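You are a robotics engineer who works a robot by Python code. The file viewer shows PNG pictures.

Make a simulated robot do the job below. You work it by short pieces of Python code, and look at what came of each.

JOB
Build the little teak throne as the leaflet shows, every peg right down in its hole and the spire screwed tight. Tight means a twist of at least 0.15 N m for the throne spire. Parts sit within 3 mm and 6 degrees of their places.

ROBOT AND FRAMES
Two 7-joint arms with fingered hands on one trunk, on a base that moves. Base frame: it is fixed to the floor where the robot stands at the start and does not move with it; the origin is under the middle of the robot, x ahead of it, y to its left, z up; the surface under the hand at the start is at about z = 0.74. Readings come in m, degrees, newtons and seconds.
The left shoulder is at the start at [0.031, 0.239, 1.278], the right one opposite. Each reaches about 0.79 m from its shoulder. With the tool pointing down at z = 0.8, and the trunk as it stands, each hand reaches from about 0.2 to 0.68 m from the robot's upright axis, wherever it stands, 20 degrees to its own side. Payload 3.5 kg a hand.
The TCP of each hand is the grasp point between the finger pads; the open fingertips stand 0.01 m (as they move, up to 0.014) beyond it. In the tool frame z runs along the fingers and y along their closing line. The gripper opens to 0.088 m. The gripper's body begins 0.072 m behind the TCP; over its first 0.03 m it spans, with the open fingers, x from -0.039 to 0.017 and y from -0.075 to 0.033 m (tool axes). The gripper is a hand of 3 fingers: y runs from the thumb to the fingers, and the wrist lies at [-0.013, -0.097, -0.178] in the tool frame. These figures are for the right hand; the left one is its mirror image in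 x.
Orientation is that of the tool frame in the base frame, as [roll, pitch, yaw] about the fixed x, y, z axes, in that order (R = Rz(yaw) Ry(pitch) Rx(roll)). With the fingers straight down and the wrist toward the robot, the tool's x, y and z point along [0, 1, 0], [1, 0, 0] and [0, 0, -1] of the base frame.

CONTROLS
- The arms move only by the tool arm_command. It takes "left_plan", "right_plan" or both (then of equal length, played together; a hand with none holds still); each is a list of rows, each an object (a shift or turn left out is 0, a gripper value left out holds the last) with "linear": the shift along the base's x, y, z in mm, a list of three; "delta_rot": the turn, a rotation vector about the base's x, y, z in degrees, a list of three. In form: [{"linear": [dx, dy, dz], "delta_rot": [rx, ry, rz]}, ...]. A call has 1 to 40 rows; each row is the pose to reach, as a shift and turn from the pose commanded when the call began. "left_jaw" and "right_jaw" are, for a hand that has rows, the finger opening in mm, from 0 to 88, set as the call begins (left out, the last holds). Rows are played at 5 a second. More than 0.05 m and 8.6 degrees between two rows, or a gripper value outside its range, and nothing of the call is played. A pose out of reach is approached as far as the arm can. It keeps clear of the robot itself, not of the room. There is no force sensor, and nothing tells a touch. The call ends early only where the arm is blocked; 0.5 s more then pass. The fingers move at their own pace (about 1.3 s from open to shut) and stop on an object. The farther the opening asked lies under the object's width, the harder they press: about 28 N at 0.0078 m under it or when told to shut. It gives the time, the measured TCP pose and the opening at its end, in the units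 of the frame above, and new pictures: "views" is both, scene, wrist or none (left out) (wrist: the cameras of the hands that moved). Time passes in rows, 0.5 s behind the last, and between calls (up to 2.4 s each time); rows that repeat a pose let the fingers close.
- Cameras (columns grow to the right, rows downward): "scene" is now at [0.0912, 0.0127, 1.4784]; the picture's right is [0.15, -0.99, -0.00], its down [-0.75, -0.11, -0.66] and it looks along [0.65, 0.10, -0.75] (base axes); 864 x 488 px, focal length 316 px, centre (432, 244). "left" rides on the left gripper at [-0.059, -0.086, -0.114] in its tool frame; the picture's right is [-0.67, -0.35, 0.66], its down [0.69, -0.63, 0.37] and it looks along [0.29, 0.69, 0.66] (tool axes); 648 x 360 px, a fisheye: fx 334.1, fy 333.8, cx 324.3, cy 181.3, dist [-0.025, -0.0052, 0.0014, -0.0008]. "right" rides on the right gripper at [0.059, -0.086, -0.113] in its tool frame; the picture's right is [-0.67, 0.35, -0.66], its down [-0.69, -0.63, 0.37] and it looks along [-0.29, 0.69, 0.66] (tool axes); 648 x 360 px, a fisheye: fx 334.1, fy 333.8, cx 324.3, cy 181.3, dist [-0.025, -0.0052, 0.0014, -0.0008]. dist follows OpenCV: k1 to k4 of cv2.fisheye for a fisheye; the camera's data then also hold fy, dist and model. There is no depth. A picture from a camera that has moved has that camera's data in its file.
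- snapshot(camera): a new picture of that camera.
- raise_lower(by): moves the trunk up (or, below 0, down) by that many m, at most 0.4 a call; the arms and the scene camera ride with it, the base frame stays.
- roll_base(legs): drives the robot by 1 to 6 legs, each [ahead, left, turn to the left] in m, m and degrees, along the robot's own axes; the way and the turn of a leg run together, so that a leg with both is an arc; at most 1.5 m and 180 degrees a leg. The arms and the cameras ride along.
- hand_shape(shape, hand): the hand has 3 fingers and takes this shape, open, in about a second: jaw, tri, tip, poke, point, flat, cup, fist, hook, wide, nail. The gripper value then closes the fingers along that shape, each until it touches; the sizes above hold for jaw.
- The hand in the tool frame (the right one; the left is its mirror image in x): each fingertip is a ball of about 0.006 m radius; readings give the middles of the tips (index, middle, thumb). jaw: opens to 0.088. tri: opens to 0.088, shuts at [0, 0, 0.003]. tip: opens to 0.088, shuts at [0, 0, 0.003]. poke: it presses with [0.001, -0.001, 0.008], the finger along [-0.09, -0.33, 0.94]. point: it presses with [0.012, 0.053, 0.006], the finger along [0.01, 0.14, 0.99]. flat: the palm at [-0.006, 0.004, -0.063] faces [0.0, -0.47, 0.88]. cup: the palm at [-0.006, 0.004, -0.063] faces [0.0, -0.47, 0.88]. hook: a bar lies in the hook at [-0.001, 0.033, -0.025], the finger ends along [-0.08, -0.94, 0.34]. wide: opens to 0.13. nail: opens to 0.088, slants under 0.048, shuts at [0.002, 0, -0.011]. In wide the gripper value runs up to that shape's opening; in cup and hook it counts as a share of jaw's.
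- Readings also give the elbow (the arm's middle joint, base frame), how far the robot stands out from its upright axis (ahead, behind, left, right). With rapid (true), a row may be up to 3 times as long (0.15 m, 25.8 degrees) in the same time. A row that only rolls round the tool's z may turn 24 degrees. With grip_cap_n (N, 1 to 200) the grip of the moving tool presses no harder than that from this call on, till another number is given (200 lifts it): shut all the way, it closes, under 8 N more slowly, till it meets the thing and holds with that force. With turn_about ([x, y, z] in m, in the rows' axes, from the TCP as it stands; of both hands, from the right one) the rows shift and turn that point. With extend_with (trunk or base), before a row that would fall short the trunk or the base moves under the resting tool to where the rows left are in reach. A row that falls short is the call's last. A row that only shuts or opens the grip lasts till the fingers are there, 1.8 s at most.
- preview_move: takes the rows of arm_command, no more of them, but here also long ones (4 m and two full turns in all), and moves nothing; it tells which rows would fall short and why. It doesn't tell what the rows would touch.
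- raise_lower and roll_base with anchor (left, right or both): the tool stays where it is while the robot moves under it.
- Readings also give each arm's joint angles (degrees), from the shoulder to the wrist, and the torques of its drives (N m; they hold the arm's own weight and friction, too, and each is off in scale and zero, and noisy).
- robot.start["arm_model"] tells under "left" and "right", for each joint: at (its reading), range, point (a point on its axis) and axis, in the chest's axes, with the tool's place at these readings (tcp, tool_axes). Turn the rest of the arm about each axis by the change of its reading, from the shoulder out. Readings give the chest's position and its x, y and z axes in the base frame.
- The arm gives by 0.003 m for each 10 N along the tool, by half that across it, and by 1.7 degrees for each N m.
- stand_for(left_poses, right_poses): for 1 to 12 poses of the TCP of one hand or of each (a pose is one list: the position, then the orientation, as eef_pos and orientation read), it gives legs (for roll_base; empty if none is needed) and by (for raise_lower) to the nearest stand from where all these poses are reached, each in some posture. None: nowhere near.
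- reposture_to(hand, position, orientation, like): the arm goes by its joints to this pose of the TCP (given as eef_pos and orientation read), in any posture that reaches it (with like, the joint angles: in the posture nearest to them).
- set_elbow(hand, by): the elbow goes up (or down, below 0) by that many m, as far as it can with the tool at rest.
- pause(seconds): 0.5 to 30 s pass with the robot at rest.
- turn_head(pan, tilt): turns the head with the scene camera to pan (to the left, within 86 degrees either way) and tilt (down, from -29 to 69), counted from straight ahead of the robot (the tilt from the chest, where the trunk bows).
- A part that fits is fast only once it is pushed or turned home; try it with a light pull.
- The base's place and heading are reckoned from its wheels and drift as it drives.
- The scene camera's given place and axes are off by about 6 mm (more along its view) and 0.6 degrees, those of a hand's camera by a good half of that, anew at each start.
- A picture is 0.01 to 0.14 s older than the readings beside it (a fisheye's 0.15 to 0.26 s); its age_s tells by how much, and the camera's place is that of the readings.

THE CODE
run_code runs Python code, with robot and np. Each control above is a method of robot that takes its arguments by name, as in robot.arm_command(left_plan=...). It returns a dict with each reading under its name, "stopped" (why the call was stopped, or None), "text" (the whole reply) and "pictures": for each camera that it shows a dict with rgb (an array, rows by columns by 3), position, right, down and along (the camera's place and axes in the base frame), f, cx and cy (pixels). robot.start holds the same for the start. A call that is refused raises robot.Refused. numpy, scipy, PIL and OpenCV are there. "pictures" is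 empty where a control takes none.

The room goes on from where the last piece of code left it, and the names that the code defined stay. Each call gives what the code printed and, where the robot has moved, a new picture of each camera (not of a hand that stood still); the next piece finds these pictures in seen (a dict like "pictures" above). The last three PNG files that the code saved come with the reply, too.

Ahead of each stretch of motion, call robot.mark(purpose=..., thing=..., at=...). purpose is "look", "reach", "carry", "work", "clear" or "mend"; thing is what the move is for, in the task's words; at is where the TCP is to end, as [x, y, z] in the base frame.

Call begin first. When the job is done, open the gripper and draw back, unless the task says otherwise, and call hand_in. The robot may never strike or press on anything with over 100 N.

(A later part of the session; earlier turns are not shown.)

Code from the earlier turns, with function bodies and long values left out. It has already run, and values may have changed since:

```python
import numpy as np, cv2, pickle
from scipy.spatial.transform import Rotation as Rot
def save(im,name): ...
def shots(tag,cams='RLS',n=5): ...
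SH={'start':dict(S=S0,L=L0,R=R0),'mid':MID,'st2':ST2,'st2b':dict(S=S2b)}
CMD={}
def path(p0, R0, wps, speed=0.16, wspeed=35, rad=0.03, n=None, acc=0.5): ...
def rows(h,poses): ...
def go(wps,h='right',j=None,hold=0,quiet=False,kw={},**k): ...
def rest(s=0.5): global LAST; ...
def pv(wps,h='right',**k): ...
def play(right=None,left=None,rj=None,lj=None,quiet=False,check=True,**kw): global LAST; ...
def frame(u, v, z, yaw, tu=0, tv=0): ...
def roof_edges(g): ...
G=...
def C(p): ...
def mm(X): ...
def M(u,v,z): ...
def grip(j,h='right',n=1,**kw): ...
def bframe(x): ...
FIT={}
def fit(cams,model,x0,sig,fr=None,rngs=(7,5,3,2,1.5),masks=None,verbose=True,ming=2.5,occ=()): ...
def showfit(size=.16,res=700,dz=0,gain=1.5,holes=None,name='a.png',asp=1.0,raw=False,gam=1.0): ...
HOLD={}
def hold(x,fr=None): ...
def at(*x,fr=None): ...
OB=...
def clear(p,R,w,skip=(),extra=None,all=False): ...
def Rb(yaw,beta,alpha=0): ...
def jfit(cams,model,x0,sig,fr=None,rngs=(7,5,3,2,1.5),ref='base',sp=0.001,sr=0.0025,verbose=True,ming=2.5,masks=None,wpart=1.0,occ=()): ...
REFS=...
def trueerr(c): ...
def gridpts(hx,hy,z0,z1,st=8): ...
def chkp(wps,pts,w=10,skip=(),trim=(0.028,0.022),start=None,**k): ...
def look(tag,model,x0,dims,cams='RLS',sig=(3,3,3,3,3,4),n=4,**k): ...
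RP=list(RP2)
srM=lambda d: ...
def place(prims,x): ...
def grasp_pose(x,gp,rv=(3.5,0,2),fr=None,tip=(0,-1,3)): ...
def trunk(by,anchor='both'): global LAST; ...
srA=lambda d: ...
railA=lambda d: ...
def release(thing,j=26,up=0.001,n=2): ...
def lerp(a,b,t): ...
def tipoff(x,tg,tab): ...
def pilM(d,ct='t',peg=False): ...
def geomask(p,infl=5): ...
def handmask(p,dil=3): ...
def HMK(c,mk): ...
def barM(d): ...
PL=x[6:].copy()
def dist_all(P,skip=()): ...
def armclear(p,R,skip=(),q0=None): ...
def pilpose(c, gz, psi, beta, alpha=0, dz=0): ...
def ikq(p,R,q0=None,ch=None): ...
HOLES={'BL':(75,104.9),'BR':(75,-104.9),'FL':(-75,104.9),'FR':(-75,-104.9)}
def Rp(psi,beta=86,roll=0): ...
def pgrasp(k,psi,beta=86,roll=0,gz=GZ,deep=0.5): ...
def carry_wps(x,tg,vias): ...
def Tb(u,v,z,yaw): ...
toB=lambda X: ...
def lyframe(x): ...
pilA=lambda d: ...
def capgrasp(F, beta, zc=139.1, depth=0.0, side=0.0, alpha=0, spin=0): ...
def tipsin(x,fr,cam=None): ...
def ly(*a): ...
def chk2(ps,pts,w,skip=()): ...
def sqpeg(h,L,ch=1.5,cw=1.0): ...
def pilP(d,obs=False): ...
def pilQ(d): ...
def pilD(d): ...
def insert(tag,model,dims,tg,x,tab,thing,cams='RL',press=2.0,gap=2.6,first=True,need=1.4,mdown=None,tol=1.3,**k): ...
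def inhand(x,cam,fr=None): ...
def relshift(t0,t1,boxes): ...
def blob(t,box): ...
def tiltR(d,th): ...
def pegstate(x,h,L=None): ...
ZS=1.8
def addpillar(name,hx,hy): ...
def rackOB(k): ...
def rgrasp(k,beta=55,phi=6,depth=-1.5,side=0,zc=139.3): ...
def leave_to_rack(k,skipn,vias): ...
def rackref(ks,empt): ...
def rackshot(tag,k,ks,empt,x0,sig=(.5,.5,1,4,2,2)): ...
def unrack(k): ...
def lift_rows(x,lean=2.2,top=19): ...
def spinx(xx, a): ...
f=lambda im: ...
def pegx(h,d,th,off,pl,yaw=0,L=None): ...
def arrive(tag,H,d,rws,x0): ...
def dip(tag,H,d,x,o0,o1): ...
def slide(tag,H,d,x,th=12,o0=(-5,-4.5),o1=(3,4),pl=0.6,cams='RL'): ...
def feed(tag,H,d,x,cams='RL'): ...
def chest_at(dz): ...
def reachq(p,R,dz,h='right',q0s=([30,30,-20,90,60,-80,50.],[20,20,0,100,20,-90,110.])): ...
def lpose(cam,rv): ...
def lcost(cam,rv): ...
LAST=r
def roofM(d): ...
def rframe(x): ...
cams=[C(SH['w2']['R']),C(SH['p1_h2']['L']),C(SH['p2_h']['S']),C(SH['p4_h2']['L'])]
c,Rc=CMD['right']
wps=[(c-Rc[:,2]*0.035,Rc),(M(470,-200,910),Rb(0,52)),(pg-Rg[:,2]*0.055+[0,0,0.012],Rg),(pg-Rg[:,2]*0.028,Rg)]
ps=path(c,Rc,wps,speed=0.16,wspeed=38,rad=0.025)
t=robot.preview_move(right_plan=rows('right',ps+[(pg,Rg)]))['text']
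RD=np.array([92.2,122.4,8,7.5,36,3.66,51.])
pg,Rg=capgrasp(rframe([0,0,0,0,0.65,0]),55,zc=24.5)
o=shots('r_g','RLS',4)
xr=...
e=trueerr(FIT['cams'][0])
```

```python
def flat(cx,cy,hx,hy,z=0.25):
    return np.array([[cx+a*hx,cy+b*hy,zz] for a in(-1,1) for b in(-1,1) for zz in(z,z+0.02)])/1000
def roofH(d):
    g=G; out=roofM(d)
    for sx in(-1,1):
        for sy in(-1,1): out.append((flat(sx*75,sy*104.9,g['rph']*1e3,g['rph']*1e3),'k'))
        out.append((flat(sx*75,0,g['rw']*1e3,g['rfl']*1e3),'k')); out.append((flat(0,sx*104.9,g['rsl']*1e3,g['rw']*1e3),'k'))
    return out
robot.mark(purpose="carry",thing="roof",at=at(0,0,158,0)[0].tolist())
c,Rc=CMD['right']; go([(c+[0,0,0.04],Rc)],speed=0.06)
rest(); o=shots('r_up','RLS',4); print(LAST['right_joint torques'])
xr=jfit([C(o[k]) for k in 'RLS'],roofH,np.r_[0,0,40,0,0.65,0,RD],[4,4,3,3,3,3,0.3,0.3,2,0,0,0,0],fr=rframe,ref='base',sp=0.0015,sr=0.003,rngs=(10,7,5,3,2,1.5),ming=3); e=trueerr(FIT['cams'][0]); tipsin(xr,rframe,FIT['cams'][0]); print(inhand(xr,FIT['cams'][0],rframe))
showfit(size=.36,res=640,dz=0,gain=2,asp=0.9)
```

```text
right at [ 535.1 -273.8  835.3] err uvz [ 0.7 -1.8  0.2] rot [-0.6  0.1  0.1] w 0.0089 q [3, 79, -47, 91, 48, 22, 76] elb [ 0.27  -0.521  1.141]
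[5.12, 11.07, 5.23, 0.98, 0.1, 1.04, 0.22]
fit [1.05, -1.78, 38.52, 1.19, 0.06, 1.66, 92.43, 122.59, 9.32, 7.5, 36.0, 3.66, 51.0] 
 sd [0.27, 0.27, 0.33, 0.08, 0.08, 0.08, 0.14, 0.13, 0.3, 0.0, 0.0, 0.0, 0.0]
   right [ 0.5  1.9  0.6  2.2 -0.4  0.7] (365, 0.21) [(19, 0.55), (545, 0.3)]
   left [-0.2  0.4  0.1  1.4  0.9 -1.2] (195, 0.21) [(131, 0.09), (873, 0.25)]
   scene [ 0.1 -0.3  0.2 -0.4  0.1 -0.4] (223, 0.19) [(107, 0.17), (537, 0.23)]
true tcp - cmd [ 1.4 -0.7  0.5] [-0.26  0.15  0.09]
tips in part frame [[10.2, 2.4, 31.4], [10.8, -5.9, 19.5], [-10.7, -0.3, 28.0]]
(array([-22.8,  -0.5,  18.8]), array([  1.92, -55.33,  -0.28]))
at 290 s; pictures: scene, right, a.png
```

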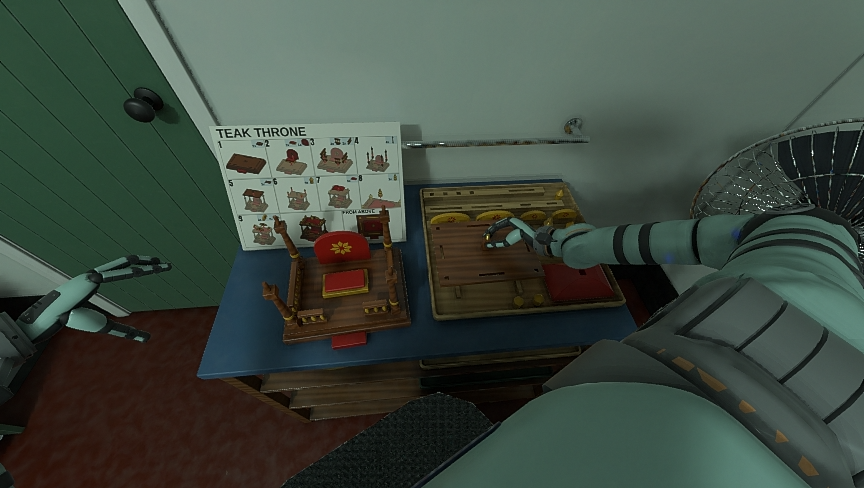

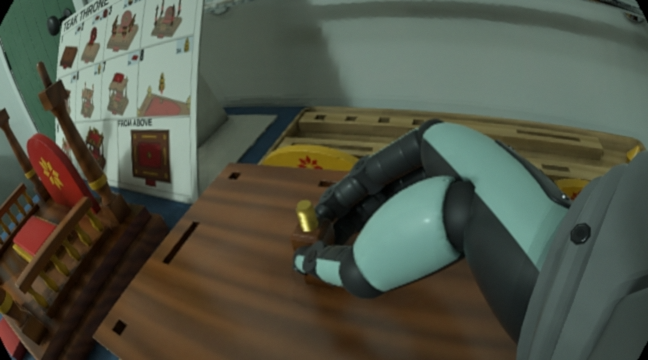

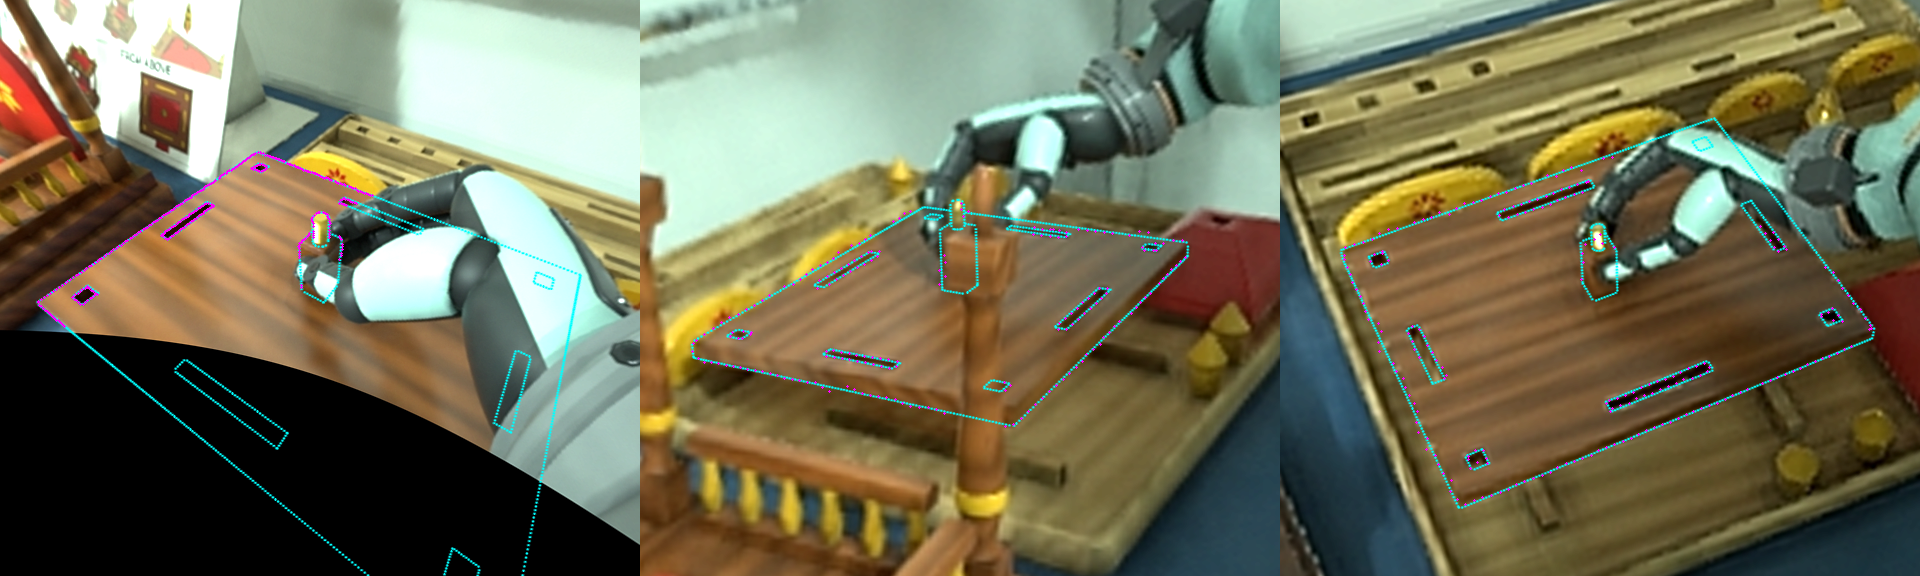

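```python
RD=np.array([92.4,122.5,9.6,7.5,36,3.66,51.]); xr[6:]=RD; hold(xr,rframe)
cams=FIT['cams']
o2=SH['r_pre']; jfit([C(o2[k]) for k in 'RLS'],None,np.zeros(6),[0]*6,sp=0.0015,sr=0.003,rngs=(4,3,2,1.5),verbose=False); cams2=FIT['cams']
o3=SH['p1_d']; jfit([C(o3[k]) for k in 'R'],None,np.zeros(6),[0]*6,sp=0.0015,sr=0.003,rngs=(4,3,2,1.5),verbose=False); cams3=FIT['cams']
for hn,(hx,hy) in HOLES.items():
    cs=list(cams)+list(cams2)+(list(cams3) if hn!='FR' else [])
    xx=fit(cs,pilD,np.r_[hx,hy,ZS,0,0,0,PL],[.5,.5,1,2,1,1]+[0]*12,rngs=(3,2,1.5),verbose=False,ming=4)
    p,R=bframe(xx); print(hn,xx[:6].round(2),'top',toB(p+R[:,2]*0.1717).round(2))
```

```text
part in tool [-22.8   0.8  17.8] [  2.1 -55.6  -0.3]
BL [7.5160e+01 1.0501e+02 1.6300e+00 5.2000e-01 5.0000e-02 4.0000e-02] top [ 75.26 104.87 173.33]
BR [ 7.4900e+01 -1.0488e+02  1.8400e+00  1.6800e+00  6.0000e-02  6.0000e-02] top [  75.1  -105.05  173.54]
FL [-7.5300e+01  1.0517e+02  2.1400e+00  2.2300e+00  6.0000e-02  8.0000e-02] top [-75.06 105.   173.84]
FR [-7.492e+01 -1.053e+02  1.650e+00  1.040e+00 -1.600e-01 -7.000e-02] top [ -75.15 -104.82  173.35]
at 290 s; pictures: none, as the robot has not moved
```

```python
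import inspect
import glob,os
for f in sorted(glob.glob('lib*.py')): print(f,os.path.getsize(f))
import re
src={f:open(f).read() for f in sorted(glob.glob('lib*.py'))}
def show(n):
    for f,s in src.items():
        for m in re.finditer(r'^def '+n+r'\(.*?(?=^\S)',s+'\nX',re.S|re.M): print('#',f); print(m.group(0))
for n in ['go','path','rows','rest','jfit','Rd','shots','view','ub','dist_all','handsph','gridpts','showfit','lathe','flat','plate','flower','rbox','tframe','bframe']:
    show(n)
print(OB.keys()); print(G)
```

```text
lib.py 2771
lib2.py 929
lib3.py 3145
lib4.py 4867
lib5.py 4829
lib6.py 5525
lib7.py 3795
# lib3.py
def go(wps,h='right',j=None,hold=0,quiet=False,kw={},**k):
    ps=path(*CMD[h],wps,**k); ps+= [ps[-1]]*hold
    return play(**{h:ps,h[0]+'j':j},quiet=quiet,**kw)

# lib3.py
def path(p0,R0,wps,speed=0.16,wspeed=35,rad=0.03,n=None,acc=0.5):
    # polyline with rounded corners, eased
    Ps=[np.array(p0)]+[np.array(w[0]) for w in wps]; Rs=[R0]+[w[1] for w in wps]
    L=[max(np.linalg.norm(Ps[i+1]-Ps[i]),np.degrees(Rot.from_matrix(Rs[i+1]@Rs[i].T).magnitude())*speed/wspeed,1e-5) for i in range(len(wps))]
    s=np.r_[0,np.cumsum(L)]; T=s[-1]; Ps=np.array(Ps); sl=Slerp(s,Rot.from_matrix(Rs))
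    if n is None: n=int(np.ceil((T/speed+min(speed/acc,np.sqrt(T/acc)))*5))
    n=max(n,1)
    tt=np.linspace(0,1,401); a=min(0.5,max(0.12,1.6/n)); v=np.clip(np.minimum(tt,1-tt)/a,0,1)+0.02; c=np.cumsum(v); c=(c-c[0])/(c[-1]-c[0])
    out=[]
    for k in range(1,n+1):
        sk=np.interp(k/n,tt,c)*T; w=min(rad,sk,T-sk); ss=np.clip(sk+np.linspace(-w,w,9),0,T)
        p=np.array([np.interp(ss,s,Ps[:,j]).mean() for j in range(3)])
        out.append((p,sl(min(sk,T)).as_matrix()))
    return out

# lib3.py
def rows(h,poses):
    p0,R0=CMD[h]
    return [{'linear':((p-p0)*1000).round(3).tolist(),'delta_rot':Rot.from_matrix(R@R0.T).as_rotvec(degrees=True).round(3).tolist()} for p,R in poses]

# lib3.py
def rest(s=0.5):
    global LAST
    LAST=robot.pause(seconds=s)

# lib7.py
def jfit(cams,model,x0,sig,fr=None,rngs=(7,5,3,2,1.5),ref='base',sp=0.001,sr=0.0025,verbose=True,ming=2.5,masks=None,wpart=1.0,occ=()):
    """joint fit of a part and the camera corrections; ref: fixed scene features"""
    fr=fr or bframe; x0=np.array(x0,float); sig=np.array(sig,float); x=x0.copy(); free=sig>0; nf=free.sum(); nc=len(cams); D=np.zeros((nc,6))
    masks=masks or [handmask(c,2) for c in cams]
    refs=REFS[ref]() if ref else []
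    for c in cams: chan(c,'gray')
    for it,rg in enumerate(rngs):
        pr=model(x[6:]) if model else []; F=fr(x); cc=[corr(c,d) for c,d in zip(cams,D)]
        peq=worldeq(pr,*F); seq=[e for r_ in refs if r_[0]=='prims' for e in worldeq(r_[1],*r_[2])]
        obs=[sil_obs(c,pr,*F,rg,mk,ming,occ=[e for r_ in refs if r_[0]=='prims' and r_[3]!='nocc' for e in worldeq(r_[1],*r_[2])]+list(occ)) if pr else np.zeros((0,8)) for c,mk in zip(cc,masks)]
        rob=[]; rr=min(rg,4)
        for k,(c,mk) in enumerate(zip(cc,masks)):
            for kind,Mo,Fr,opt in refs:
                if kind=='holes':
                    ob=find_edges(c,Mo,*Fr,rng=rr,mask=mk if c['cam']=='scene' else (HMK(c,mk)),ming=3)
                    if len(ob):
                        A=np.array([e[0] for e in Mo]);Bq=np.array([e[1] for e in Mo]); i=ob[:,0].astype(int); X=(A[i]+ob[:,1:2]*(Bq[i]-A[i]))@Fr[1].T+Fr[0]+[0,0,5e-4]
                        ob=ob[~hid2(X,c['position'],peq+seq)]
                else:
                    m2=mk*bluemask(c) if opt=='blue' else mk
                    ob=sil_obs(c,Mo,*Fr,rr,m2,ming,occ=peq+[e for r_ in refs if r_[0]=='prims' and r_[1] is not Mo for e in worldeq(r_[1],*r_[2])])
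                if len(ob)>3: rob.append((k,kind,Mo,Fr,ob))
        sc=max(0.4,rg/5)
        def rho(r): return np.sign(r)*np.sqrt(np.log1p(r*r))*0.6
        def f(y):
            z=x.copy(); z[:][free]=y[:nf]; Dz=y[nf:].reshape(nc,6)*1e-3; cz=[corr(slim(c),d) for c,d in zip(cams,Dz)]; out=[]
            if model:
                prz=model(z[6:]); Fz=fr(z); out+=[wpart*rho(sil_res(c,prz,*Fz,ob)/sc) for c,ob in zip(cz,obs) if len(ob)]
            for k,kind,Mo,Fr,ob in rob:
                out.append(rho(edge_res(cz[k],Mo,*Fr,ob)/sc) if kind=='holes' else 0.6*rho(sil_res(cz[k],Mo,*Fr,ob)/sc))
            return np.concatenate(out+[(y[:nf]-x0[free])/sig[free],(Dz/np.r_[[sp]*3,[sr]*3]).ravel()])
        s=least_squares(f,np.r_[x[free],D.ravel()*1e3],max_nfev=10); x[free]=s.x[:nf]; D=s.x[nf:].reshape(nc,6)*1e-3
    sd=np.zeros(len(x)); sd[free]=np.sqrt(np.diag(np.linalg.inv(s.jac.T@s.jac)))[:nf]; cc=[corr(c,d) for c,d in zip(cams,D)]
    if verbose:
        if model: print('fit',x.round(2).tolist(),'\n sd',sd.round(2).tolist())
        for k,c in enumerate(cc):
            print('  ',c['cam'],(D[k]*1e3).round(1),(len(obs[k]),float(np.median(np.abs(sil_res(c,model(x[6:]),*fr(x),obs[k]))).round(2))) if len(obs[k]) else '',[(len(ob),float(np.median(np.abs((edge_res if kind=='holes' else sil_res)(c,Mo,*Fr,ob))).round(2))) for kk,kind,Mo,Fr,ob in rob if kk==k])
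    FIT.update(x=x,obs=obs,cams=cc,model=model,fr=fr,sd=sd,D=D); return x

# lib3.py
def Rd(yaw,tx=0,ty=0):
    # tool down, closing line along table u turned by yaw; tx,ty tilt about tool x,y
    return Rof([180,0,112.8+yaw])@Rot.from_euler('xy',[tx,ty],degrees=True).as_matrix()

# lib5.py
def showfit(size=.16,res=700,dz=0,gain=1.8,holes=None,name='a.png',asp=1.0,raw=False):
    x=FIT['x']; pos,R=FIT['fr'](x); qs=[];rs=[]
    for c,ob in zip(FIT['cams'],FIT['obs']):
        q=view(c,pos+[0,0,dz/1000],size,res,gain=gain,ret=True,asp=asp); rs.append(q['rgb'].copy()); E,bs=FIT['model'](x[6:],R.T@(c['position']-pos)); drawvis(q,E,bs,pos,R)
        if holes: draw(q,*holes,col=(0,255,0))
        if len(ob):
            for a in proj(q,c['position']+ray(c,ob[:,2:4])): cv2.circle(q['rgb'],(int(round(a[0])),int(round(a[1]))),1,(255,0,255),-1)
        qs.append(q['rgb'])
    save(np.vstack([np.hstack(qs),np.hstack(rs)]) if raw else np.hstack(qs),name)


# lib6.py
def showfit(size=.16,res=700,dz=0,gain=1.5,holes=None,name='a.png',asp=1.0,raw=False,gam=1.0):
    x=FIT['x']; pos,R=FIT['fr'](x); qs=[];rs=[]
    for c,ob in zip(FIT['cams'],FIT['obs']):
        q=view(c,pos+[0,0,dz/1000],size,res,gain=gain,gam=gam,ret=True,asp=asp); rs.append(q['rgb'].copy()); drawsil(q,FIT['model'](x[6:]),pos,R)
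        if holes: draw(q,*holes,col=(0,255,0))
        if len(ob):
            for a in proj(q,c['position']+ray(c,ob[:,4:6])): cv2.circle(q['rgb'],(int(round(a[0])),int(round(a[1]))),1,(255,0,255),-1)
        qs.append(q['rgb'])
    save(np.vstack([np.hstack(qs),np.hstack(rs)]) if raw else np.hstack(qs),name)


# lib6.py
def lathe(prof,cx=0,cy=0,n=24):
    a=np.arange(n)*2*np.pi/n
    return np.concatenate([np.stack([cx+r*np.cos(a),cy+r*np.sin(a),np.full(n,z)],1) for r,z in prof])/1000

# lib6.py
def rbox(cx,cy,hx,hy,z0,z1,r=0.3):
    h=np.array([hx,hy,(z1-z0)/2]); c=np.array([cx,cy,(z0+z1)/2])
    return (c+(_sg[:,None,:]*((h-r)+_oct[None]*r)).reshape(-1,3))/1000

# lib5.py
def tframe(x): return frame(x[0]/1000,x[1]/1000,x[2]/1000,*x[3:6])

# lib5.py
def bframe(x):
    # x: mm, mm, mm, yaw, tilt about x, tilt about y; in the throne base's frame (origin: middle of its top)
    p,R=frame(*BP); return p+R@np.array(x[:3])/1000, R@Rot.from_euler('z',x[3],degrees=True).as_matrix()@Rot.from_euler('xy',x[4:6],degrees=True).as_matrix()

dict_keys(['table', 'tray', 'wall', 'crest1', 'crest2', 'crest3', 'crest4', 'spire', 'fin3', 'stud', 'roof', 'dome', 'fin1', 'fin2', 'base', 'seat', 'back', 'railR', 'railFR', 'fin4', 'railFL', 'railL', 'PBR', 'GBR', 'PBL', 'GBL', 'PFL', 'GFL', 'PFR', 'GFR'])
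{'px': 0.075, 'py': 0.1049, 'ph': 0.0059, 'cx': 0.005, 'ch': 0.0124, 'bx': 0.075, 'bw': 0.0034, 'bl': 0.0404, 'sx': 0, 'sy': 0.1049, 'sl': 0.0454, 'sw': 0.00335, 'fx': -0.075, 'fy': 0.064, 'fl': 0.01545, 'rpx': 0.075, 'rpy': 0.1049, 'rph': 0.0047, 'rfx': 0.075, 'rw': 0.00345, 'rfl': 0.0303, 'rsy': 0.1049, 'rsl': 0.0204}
at 290 s; pictures: none, as the robot has not moved
```

```python
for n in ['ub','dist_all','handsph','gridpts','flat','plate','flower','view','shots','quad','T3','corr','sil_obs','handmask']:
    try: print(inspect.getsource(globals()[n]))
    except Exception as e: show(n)
print({k:v for k,v in OB.items() if k in('roof','stud','dome','PBR','GBR','tray','back')})
print(REFS.keys())
print(HOLD, CMD['right'])
```

```text
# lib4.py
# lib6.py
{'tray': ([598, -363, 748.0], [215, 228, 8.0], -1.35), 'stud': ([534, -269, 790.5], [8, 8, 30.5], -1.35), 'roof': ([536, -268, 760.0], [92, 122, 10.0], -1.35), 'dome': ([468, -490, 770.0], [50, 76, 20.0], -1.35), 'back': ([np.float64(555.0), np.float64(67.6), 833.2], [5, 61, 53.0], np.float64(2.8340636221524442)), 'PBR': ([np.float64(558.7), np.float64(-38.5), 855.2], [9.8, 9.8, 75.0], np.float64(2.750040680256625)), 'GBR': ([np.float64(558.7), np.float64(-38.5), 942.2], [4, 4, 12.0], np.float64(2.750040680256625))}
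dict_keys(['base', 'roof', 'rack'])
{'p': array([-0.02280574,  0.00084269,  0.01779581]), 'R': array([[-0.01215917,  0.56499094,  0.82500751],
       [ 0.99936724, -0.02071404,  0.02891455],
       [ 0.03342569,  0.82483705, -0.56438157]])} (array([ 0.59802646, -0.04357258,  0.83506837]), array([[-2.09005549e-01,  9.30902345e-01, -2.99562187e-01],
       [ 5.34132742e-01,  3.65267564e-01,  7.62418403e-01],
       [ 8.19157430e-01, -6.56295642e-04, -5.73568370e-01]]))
at 290 s; pictures: none, as the robot has not moved
```

```python
OB.pop('roof',None); OB.pop('stud',None)
pts=gridpts(92.4,122.5,-9.6,0,12)
pH,RH=at(0,0,192,0); c0,R0=CMD['right']
print(mm(c0),mm(pH), Rot.from_matrix(RH@R0.T).as_rotvec(degrees=True).round(1))
from scipy.spatial.transform import Slerp
def mixR(Ra,Rb_,t): return Slerp([0,1],Rot.from_matrix([Ra,Rb_]))(t).as_matrix()
m0=mm(c0); mH=mm(pH)
wps=[(M(m0[0]-8,m0[1]+12,905),mixR(R0,RH,0.15)),(M(m0[0]-22,m0[1]+60,mH[2]+8),mixR(R0,RH,0.4)),(M(mH[0],mH[1]-50,mH[2]+8),RH),(pH,RH)]
print(chkp(wps,pts,10,rad=0.035))
pv(wps,speed=0.12,rad=0.035)
```

```text
[ 534.4 -271.9  835.1] [477.1  60.9 999.4] [ 1.2 -1.3  2.9]
hand (np.float64(63.0), 'GBR', array([ 484.7,  -37.3, 1007.4])) part (np.float64(11.1), 'GBR', array([ 477.2,   33.6, 1003.7]))
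11.1
21 every row is in reach
at 290 s; pictures: scene
```

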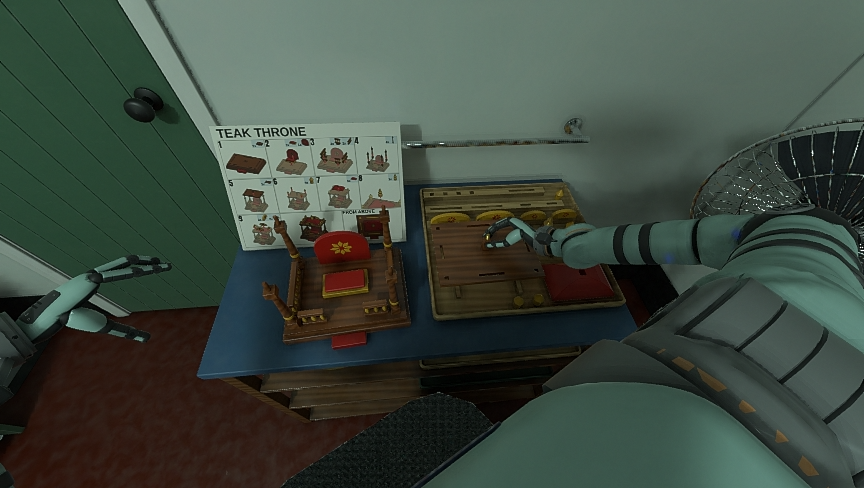

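```python
robot.mark(purpose="carry",thing="roof",at=at(0,0,159.3,0)[0].tolist())
go(wps,speed=0.12,rad=0.035)
x=look('roof_h',roofH,[0,0,192,0,0,0],RD,cams='RLS',sig=(3,3,3,2,2,2))
showfit(size=.36,res=800,dz=-20)
print(inhand(x,FIT['cams'][0]))
```

```text
right at [ 478.    60.1 1000. ] err uvz [ 0.9 -0.8  0.6] rot [-0.2 -0.   0. ] w 0.0084 q [19, 29, -25, 124, 33, -70, 108] elb [ 0.28  -0.338  0.972]
fit [0.47, -0.29, 190.86, -0.81, -0.82, -0.29, 92.4, 122.5, 9.6, 7.5, 36.0, 3.66, 51.0] 
 sd [0.25, 0.24, 0.21, 0.08, 0.07, 0.07, 0.0, 0.0, 0.0, 0.0, 0.0, 0.0, 0.0]
   right [ 1.4  1.4  1.1  3.4  2.9 -1.1] (360, 0.17) []
   left [ 1.   0.4  0.9 -2.5  1.4 -0.1] (402, 0.22) [(139, 0.09), (736, 0.25)]
   scene [ 0.8  0.1 -0.8  0.1 -0.1  0.7] (260, 0.24) [(75, 0.12), (192, 0.26)]
(array([-23.5,  -0.3,  19. ]), array([  1.44, -56.07,   0.26]))
at 296 s; pictures: scene, right
```

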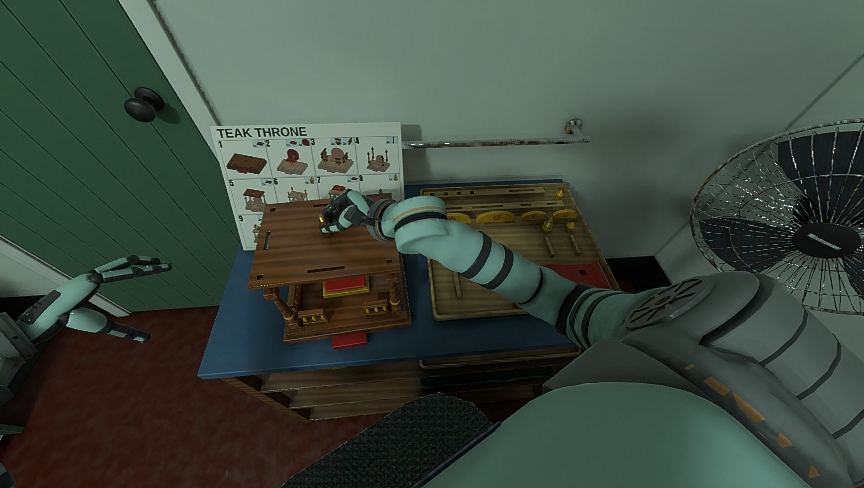

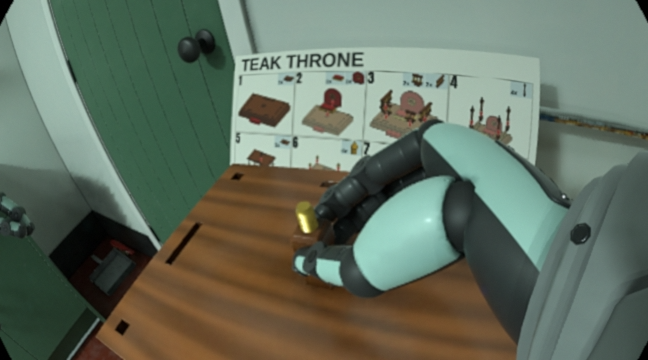

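View /tmp/a.png

```text
The path /tmp/a.png does not exist. Please provide a valid path.
```

```python
print(os.getcwd()); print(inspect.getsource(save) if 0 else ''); show('save')
showfit(size=.36,res=700,dz=-20,name='b.png')
```

```text
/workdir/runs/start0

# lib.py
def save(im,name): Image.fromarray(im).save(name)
at 296 s; pictures: none, as the robot has not moved
```

View /workdir/runs/start0/b.png

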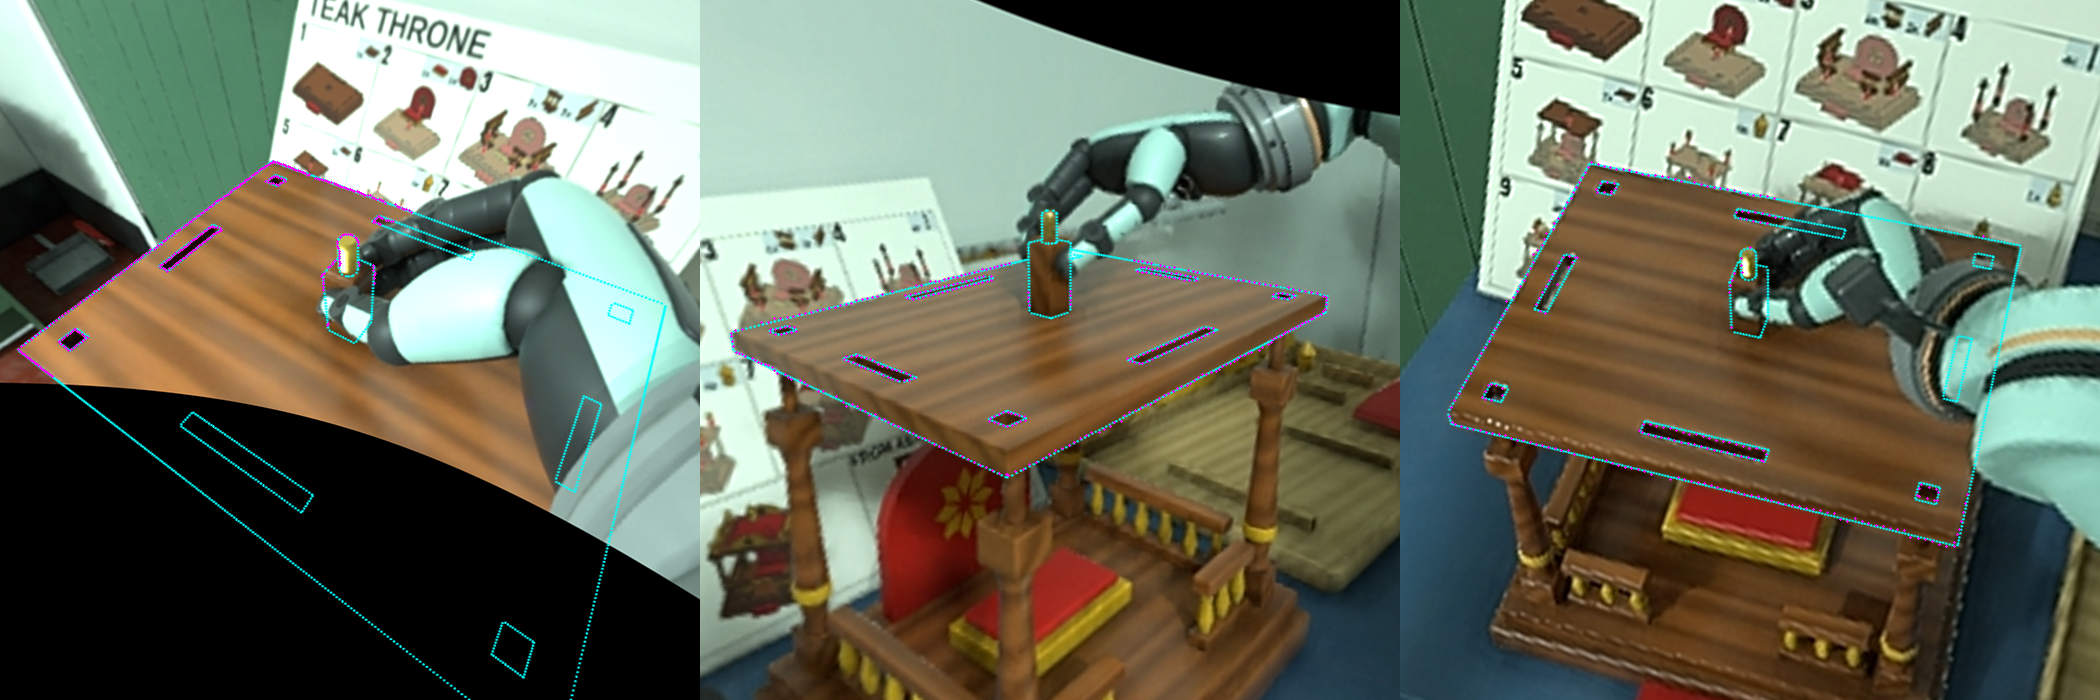

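```python
hold(x)
play(right=[at(0.1,-0.05,189.5,-0.25,-0.25,-0.1),at(0,0,187,0),at(0,0,185.6,0)])
x=look('roof_h2',roofH,[0,0,185.6,0,0,0],RD,cams='RLS',sig=(3,3,3,2,2,2),rngs=(4,3,2,1.5))
def holeoff(x):
    p,R=bframe(x)
    for sx in(-1,1):
        for sy in(-1,1):
            q=toB(p+R@np.array([sx*75,sy*104.9,-9.6])/1000); print((sx,sy),(q-[sx*75,sy*104.9,0]).round(2))
holeoff(x)
print(LAST['right_joint_torques'] if 'right_joint_torques' in LAST else [k for k in LAST])
```

```text
part in tool [-23.9   1.3  18.2] [  1.4 -56.4   0.3]
right at [478.3  59.7 995.3] err uvz [ 1.5 -1.   1.1] rot [-0.5  0.2  0.1] w 0.0084 q [18, 30, -25, 123, 34, -67, 107] elb [ 0.281 -0.344  0.97 ]
fit [-0.06, -0.47, 185.66, 0.04, -0.14, 0.08, 92.4, 122.5, 9.6, 7.5, 36.0, 3.66, 51.0] 
 sd [0.25, 0.24, 0.22, 0.08, 0.07, 0.07, 0.0, 0.0, 0.0, 0.0, 0.0, 0.0, 0.0]
   right [ 1.   1.2  1.5  3.4  2.5 -0.5] (363, 0.17) []
   left [ 1.2  0.4  0.7 -2.4  1.1  0.2] (407, 0.21) [(131, 0.08), (698, 0.25)]
   scene [ 1.  -0.2 -0.8 -0.1 -0.1  0.1] (258, 0.23) [(75, 0.13), (179, 0.27)]
(-1, -1) [ -0.    -0.55 176.42]
(-1, 1) [-1.5000e-01 -5.5000e-01  1.7592e+02]
(1, -1) [-1.000e-02 -4.500e-01  1.762e+02]
(1, 1) [-1.5000e-01 -4.5000e-01  1.7571e+02]
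['stopped', 'text', 'time', 'left_eef_pos', 'left_orientation', 'left_gripper_width', 'left_shape', 'left_fingertips', 'left_joint angles', 'left_joint torques', 'left_elbow', 'right_eef_pos', 'right_orientation', 'right_gripper_width', 'right_shape', 'right_fingertips', 'right_joint angles', 'right_joint torques', 'right_elbow', 'trunk travel left (down, up)', 'robot x, y, heading', 'stands out', 'chest position', 'chest axes', 'head pan, tilt', 'pictures']
at 297 s; pictures: scene, right
```

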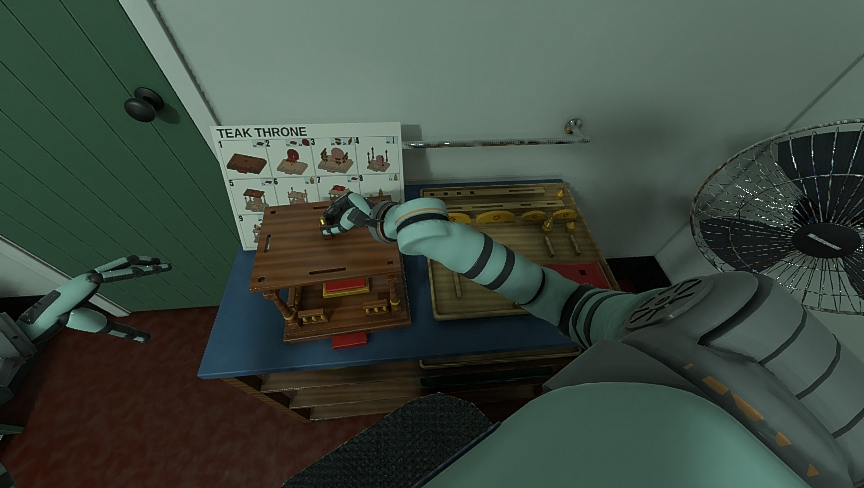

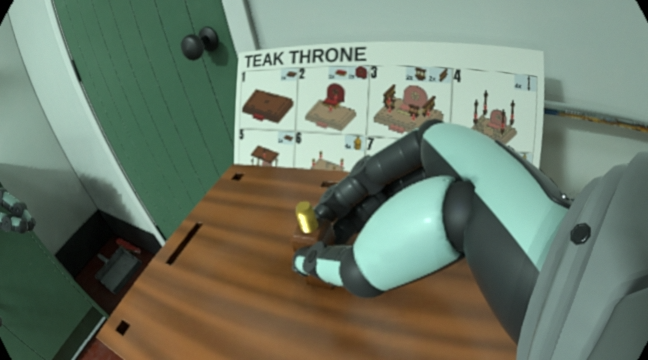

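```python
t0=np.array(LAST['right_joint torques'])
hold(x)
play(right=[at(0,0,185,0),at(0,0,183.3,0),at(0,0,181,0),at(0,0,178.5,0),at(0,0,177,0)])
x=look('roof_i',roofH,[0,0,177,0,0,0],RD,cams='RLS',sig=(3,3,3,2,2,2),rngs=(5,3,2,1.5))
holeoff(x); print(t0,np.array(LAST['right_joint torques']))
```

```text
part in tool [-24.1   1.2  17.8] [  1.5 -56.6   0.3]
right at [478.7  59.9 986.1] err uvz [ 1.9 -1.2  0.6] rot [-0.6  0.2  0.2] w 0.0084 q [18, 30, -26, 122, 32, -64, 107] elb [ 0.278 -0.346  0.97 ]
fit [0.07, -0.5, 176.64, -0.02, -0.08, 0.09, 92.4, 122.5, 9.6, 7.5, 36.0, 3.66, 51.0] 
 sd [0.25, 0.24, 0.22, 0.08, 0.07, 0.07, 0.0, 0.0, 0.0, 0.0, 0.0, 0.0, 0.0]
   right [-0.   0.4  0.7  3.5  2.1 -0. ] (364, 0.19) []
   left [ 1.1  0.4  0.7 -2.7  1.1 -0.1] (422, 0.19) [(131, 0.1), (626, 0.27)]
   scene [ 0.9 -0.3 -0.8 -0.2 -0.   0.4] (272, 0.22) [(73, 0.14), (167, 0.26)]
(-1, -1) [ 1.000e-02 -4.800e-01  1.673e+02]
(-1, 1) [ 1.00e-01 -4.80e-01  1.67e+02]
(1, -1) [ 1.0000e-02 -5.5000e-01  1.6707e+02]
(1, 1) [ 1.0000e-01 -5.5000e-01  1.6677e+02]
[ 8.79  2.33  4.12  5.46 -0.21  0.79  0.19] [ 8.61  2.39  4.19  5.16 -0.2   0.79  0.2 ]
at 299 s; pictures: scene, right
```

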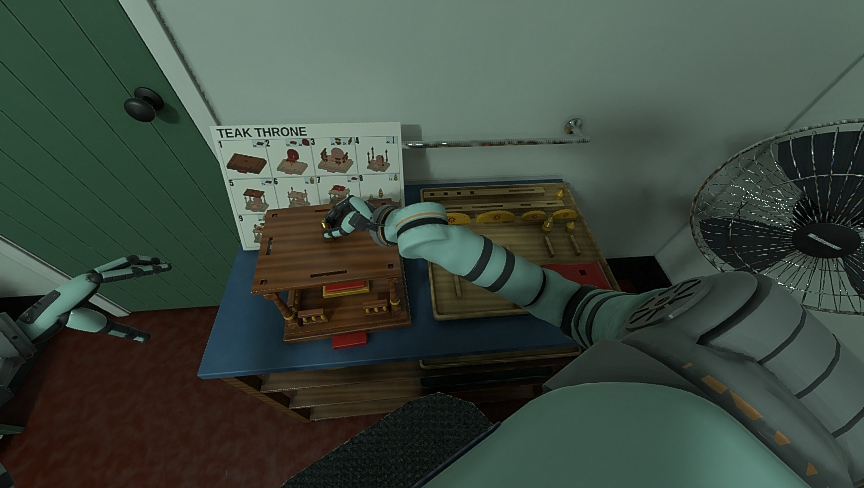

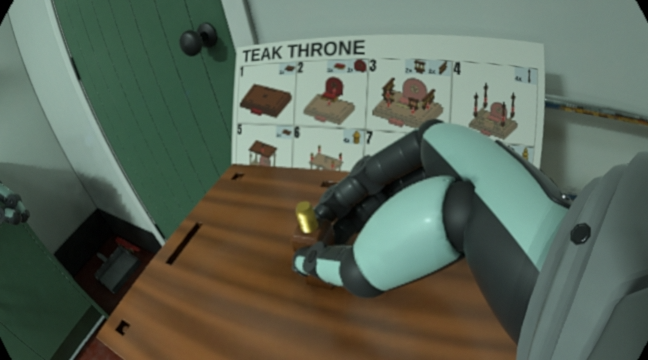

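```python
hold(x)
robot.mark(purpose="work",thing="roof",at=at(0,0,159.3,0)[0].tolist())
go([at(0,0,158.0,0)],speed=0.02,n=7)
x=look('roof_d',roofH,[0,0,159.5,0,0,0],RD,cams='RLS',sig=(3,3,3,2,2,2),rngs=(5,3,2,1.5))
holeoff(x); print(np.array(LAST['right_joint torques']))
showfit(size=.36,res=700,dz=-20,name='c.png',raw=True)
```

```text
part in tool [-24.7   1.3  17.6] [  1.6 -56.7   0.4]
right at [477.9  61.5 969.3] err uvz [ 1.2 -0.   2.5] rot [-0.2  0.4  0.2] w 0.0084 q [16, 30, -26, 120, 29, -60, 106] elb [ 0.266 -0.346  0.967]
fit [-0.34, 0.51, 159.45, -0.05, -0.03, -0.0, 92.4, 122.5, 9.6, 7.5, 36.0, 3.66, 51.0] 
 sd [0.18, 0.19, 0.2, 0.08, 0.08, 0.07, 0.0, 0.0, 0.0, 0.0, 0.0, 0.0, 0.0]
   right [ 0.9  1.7  0.8  4.7  2.6 -0.5] (338, 0.18) [(35, 0.38)]
   left [ 1.4  0.3  0.7 -2.5  0.7  0.3] (402, 0.19) [(138, 0.12), (529, 0.27)]
   scene [ 0.4 -0.7 -0.3 -0.4  0.5 -0.9] (268, 0.24) [(67, 0.17), (167, 0.3)]
(-1, -1) [ -0.42   0.56 149.91]
(-1, 1) [ -0.25   0.56 149.79]
(1, -1) [ -0.42   0.44 149.92]
(1, 1) [ -0.25   0.44 149.8 ]
[ 7.2   2.91  3.32  4.56 -0.08  0.53  0.13]
at 301 s; pictures: scene, right
```

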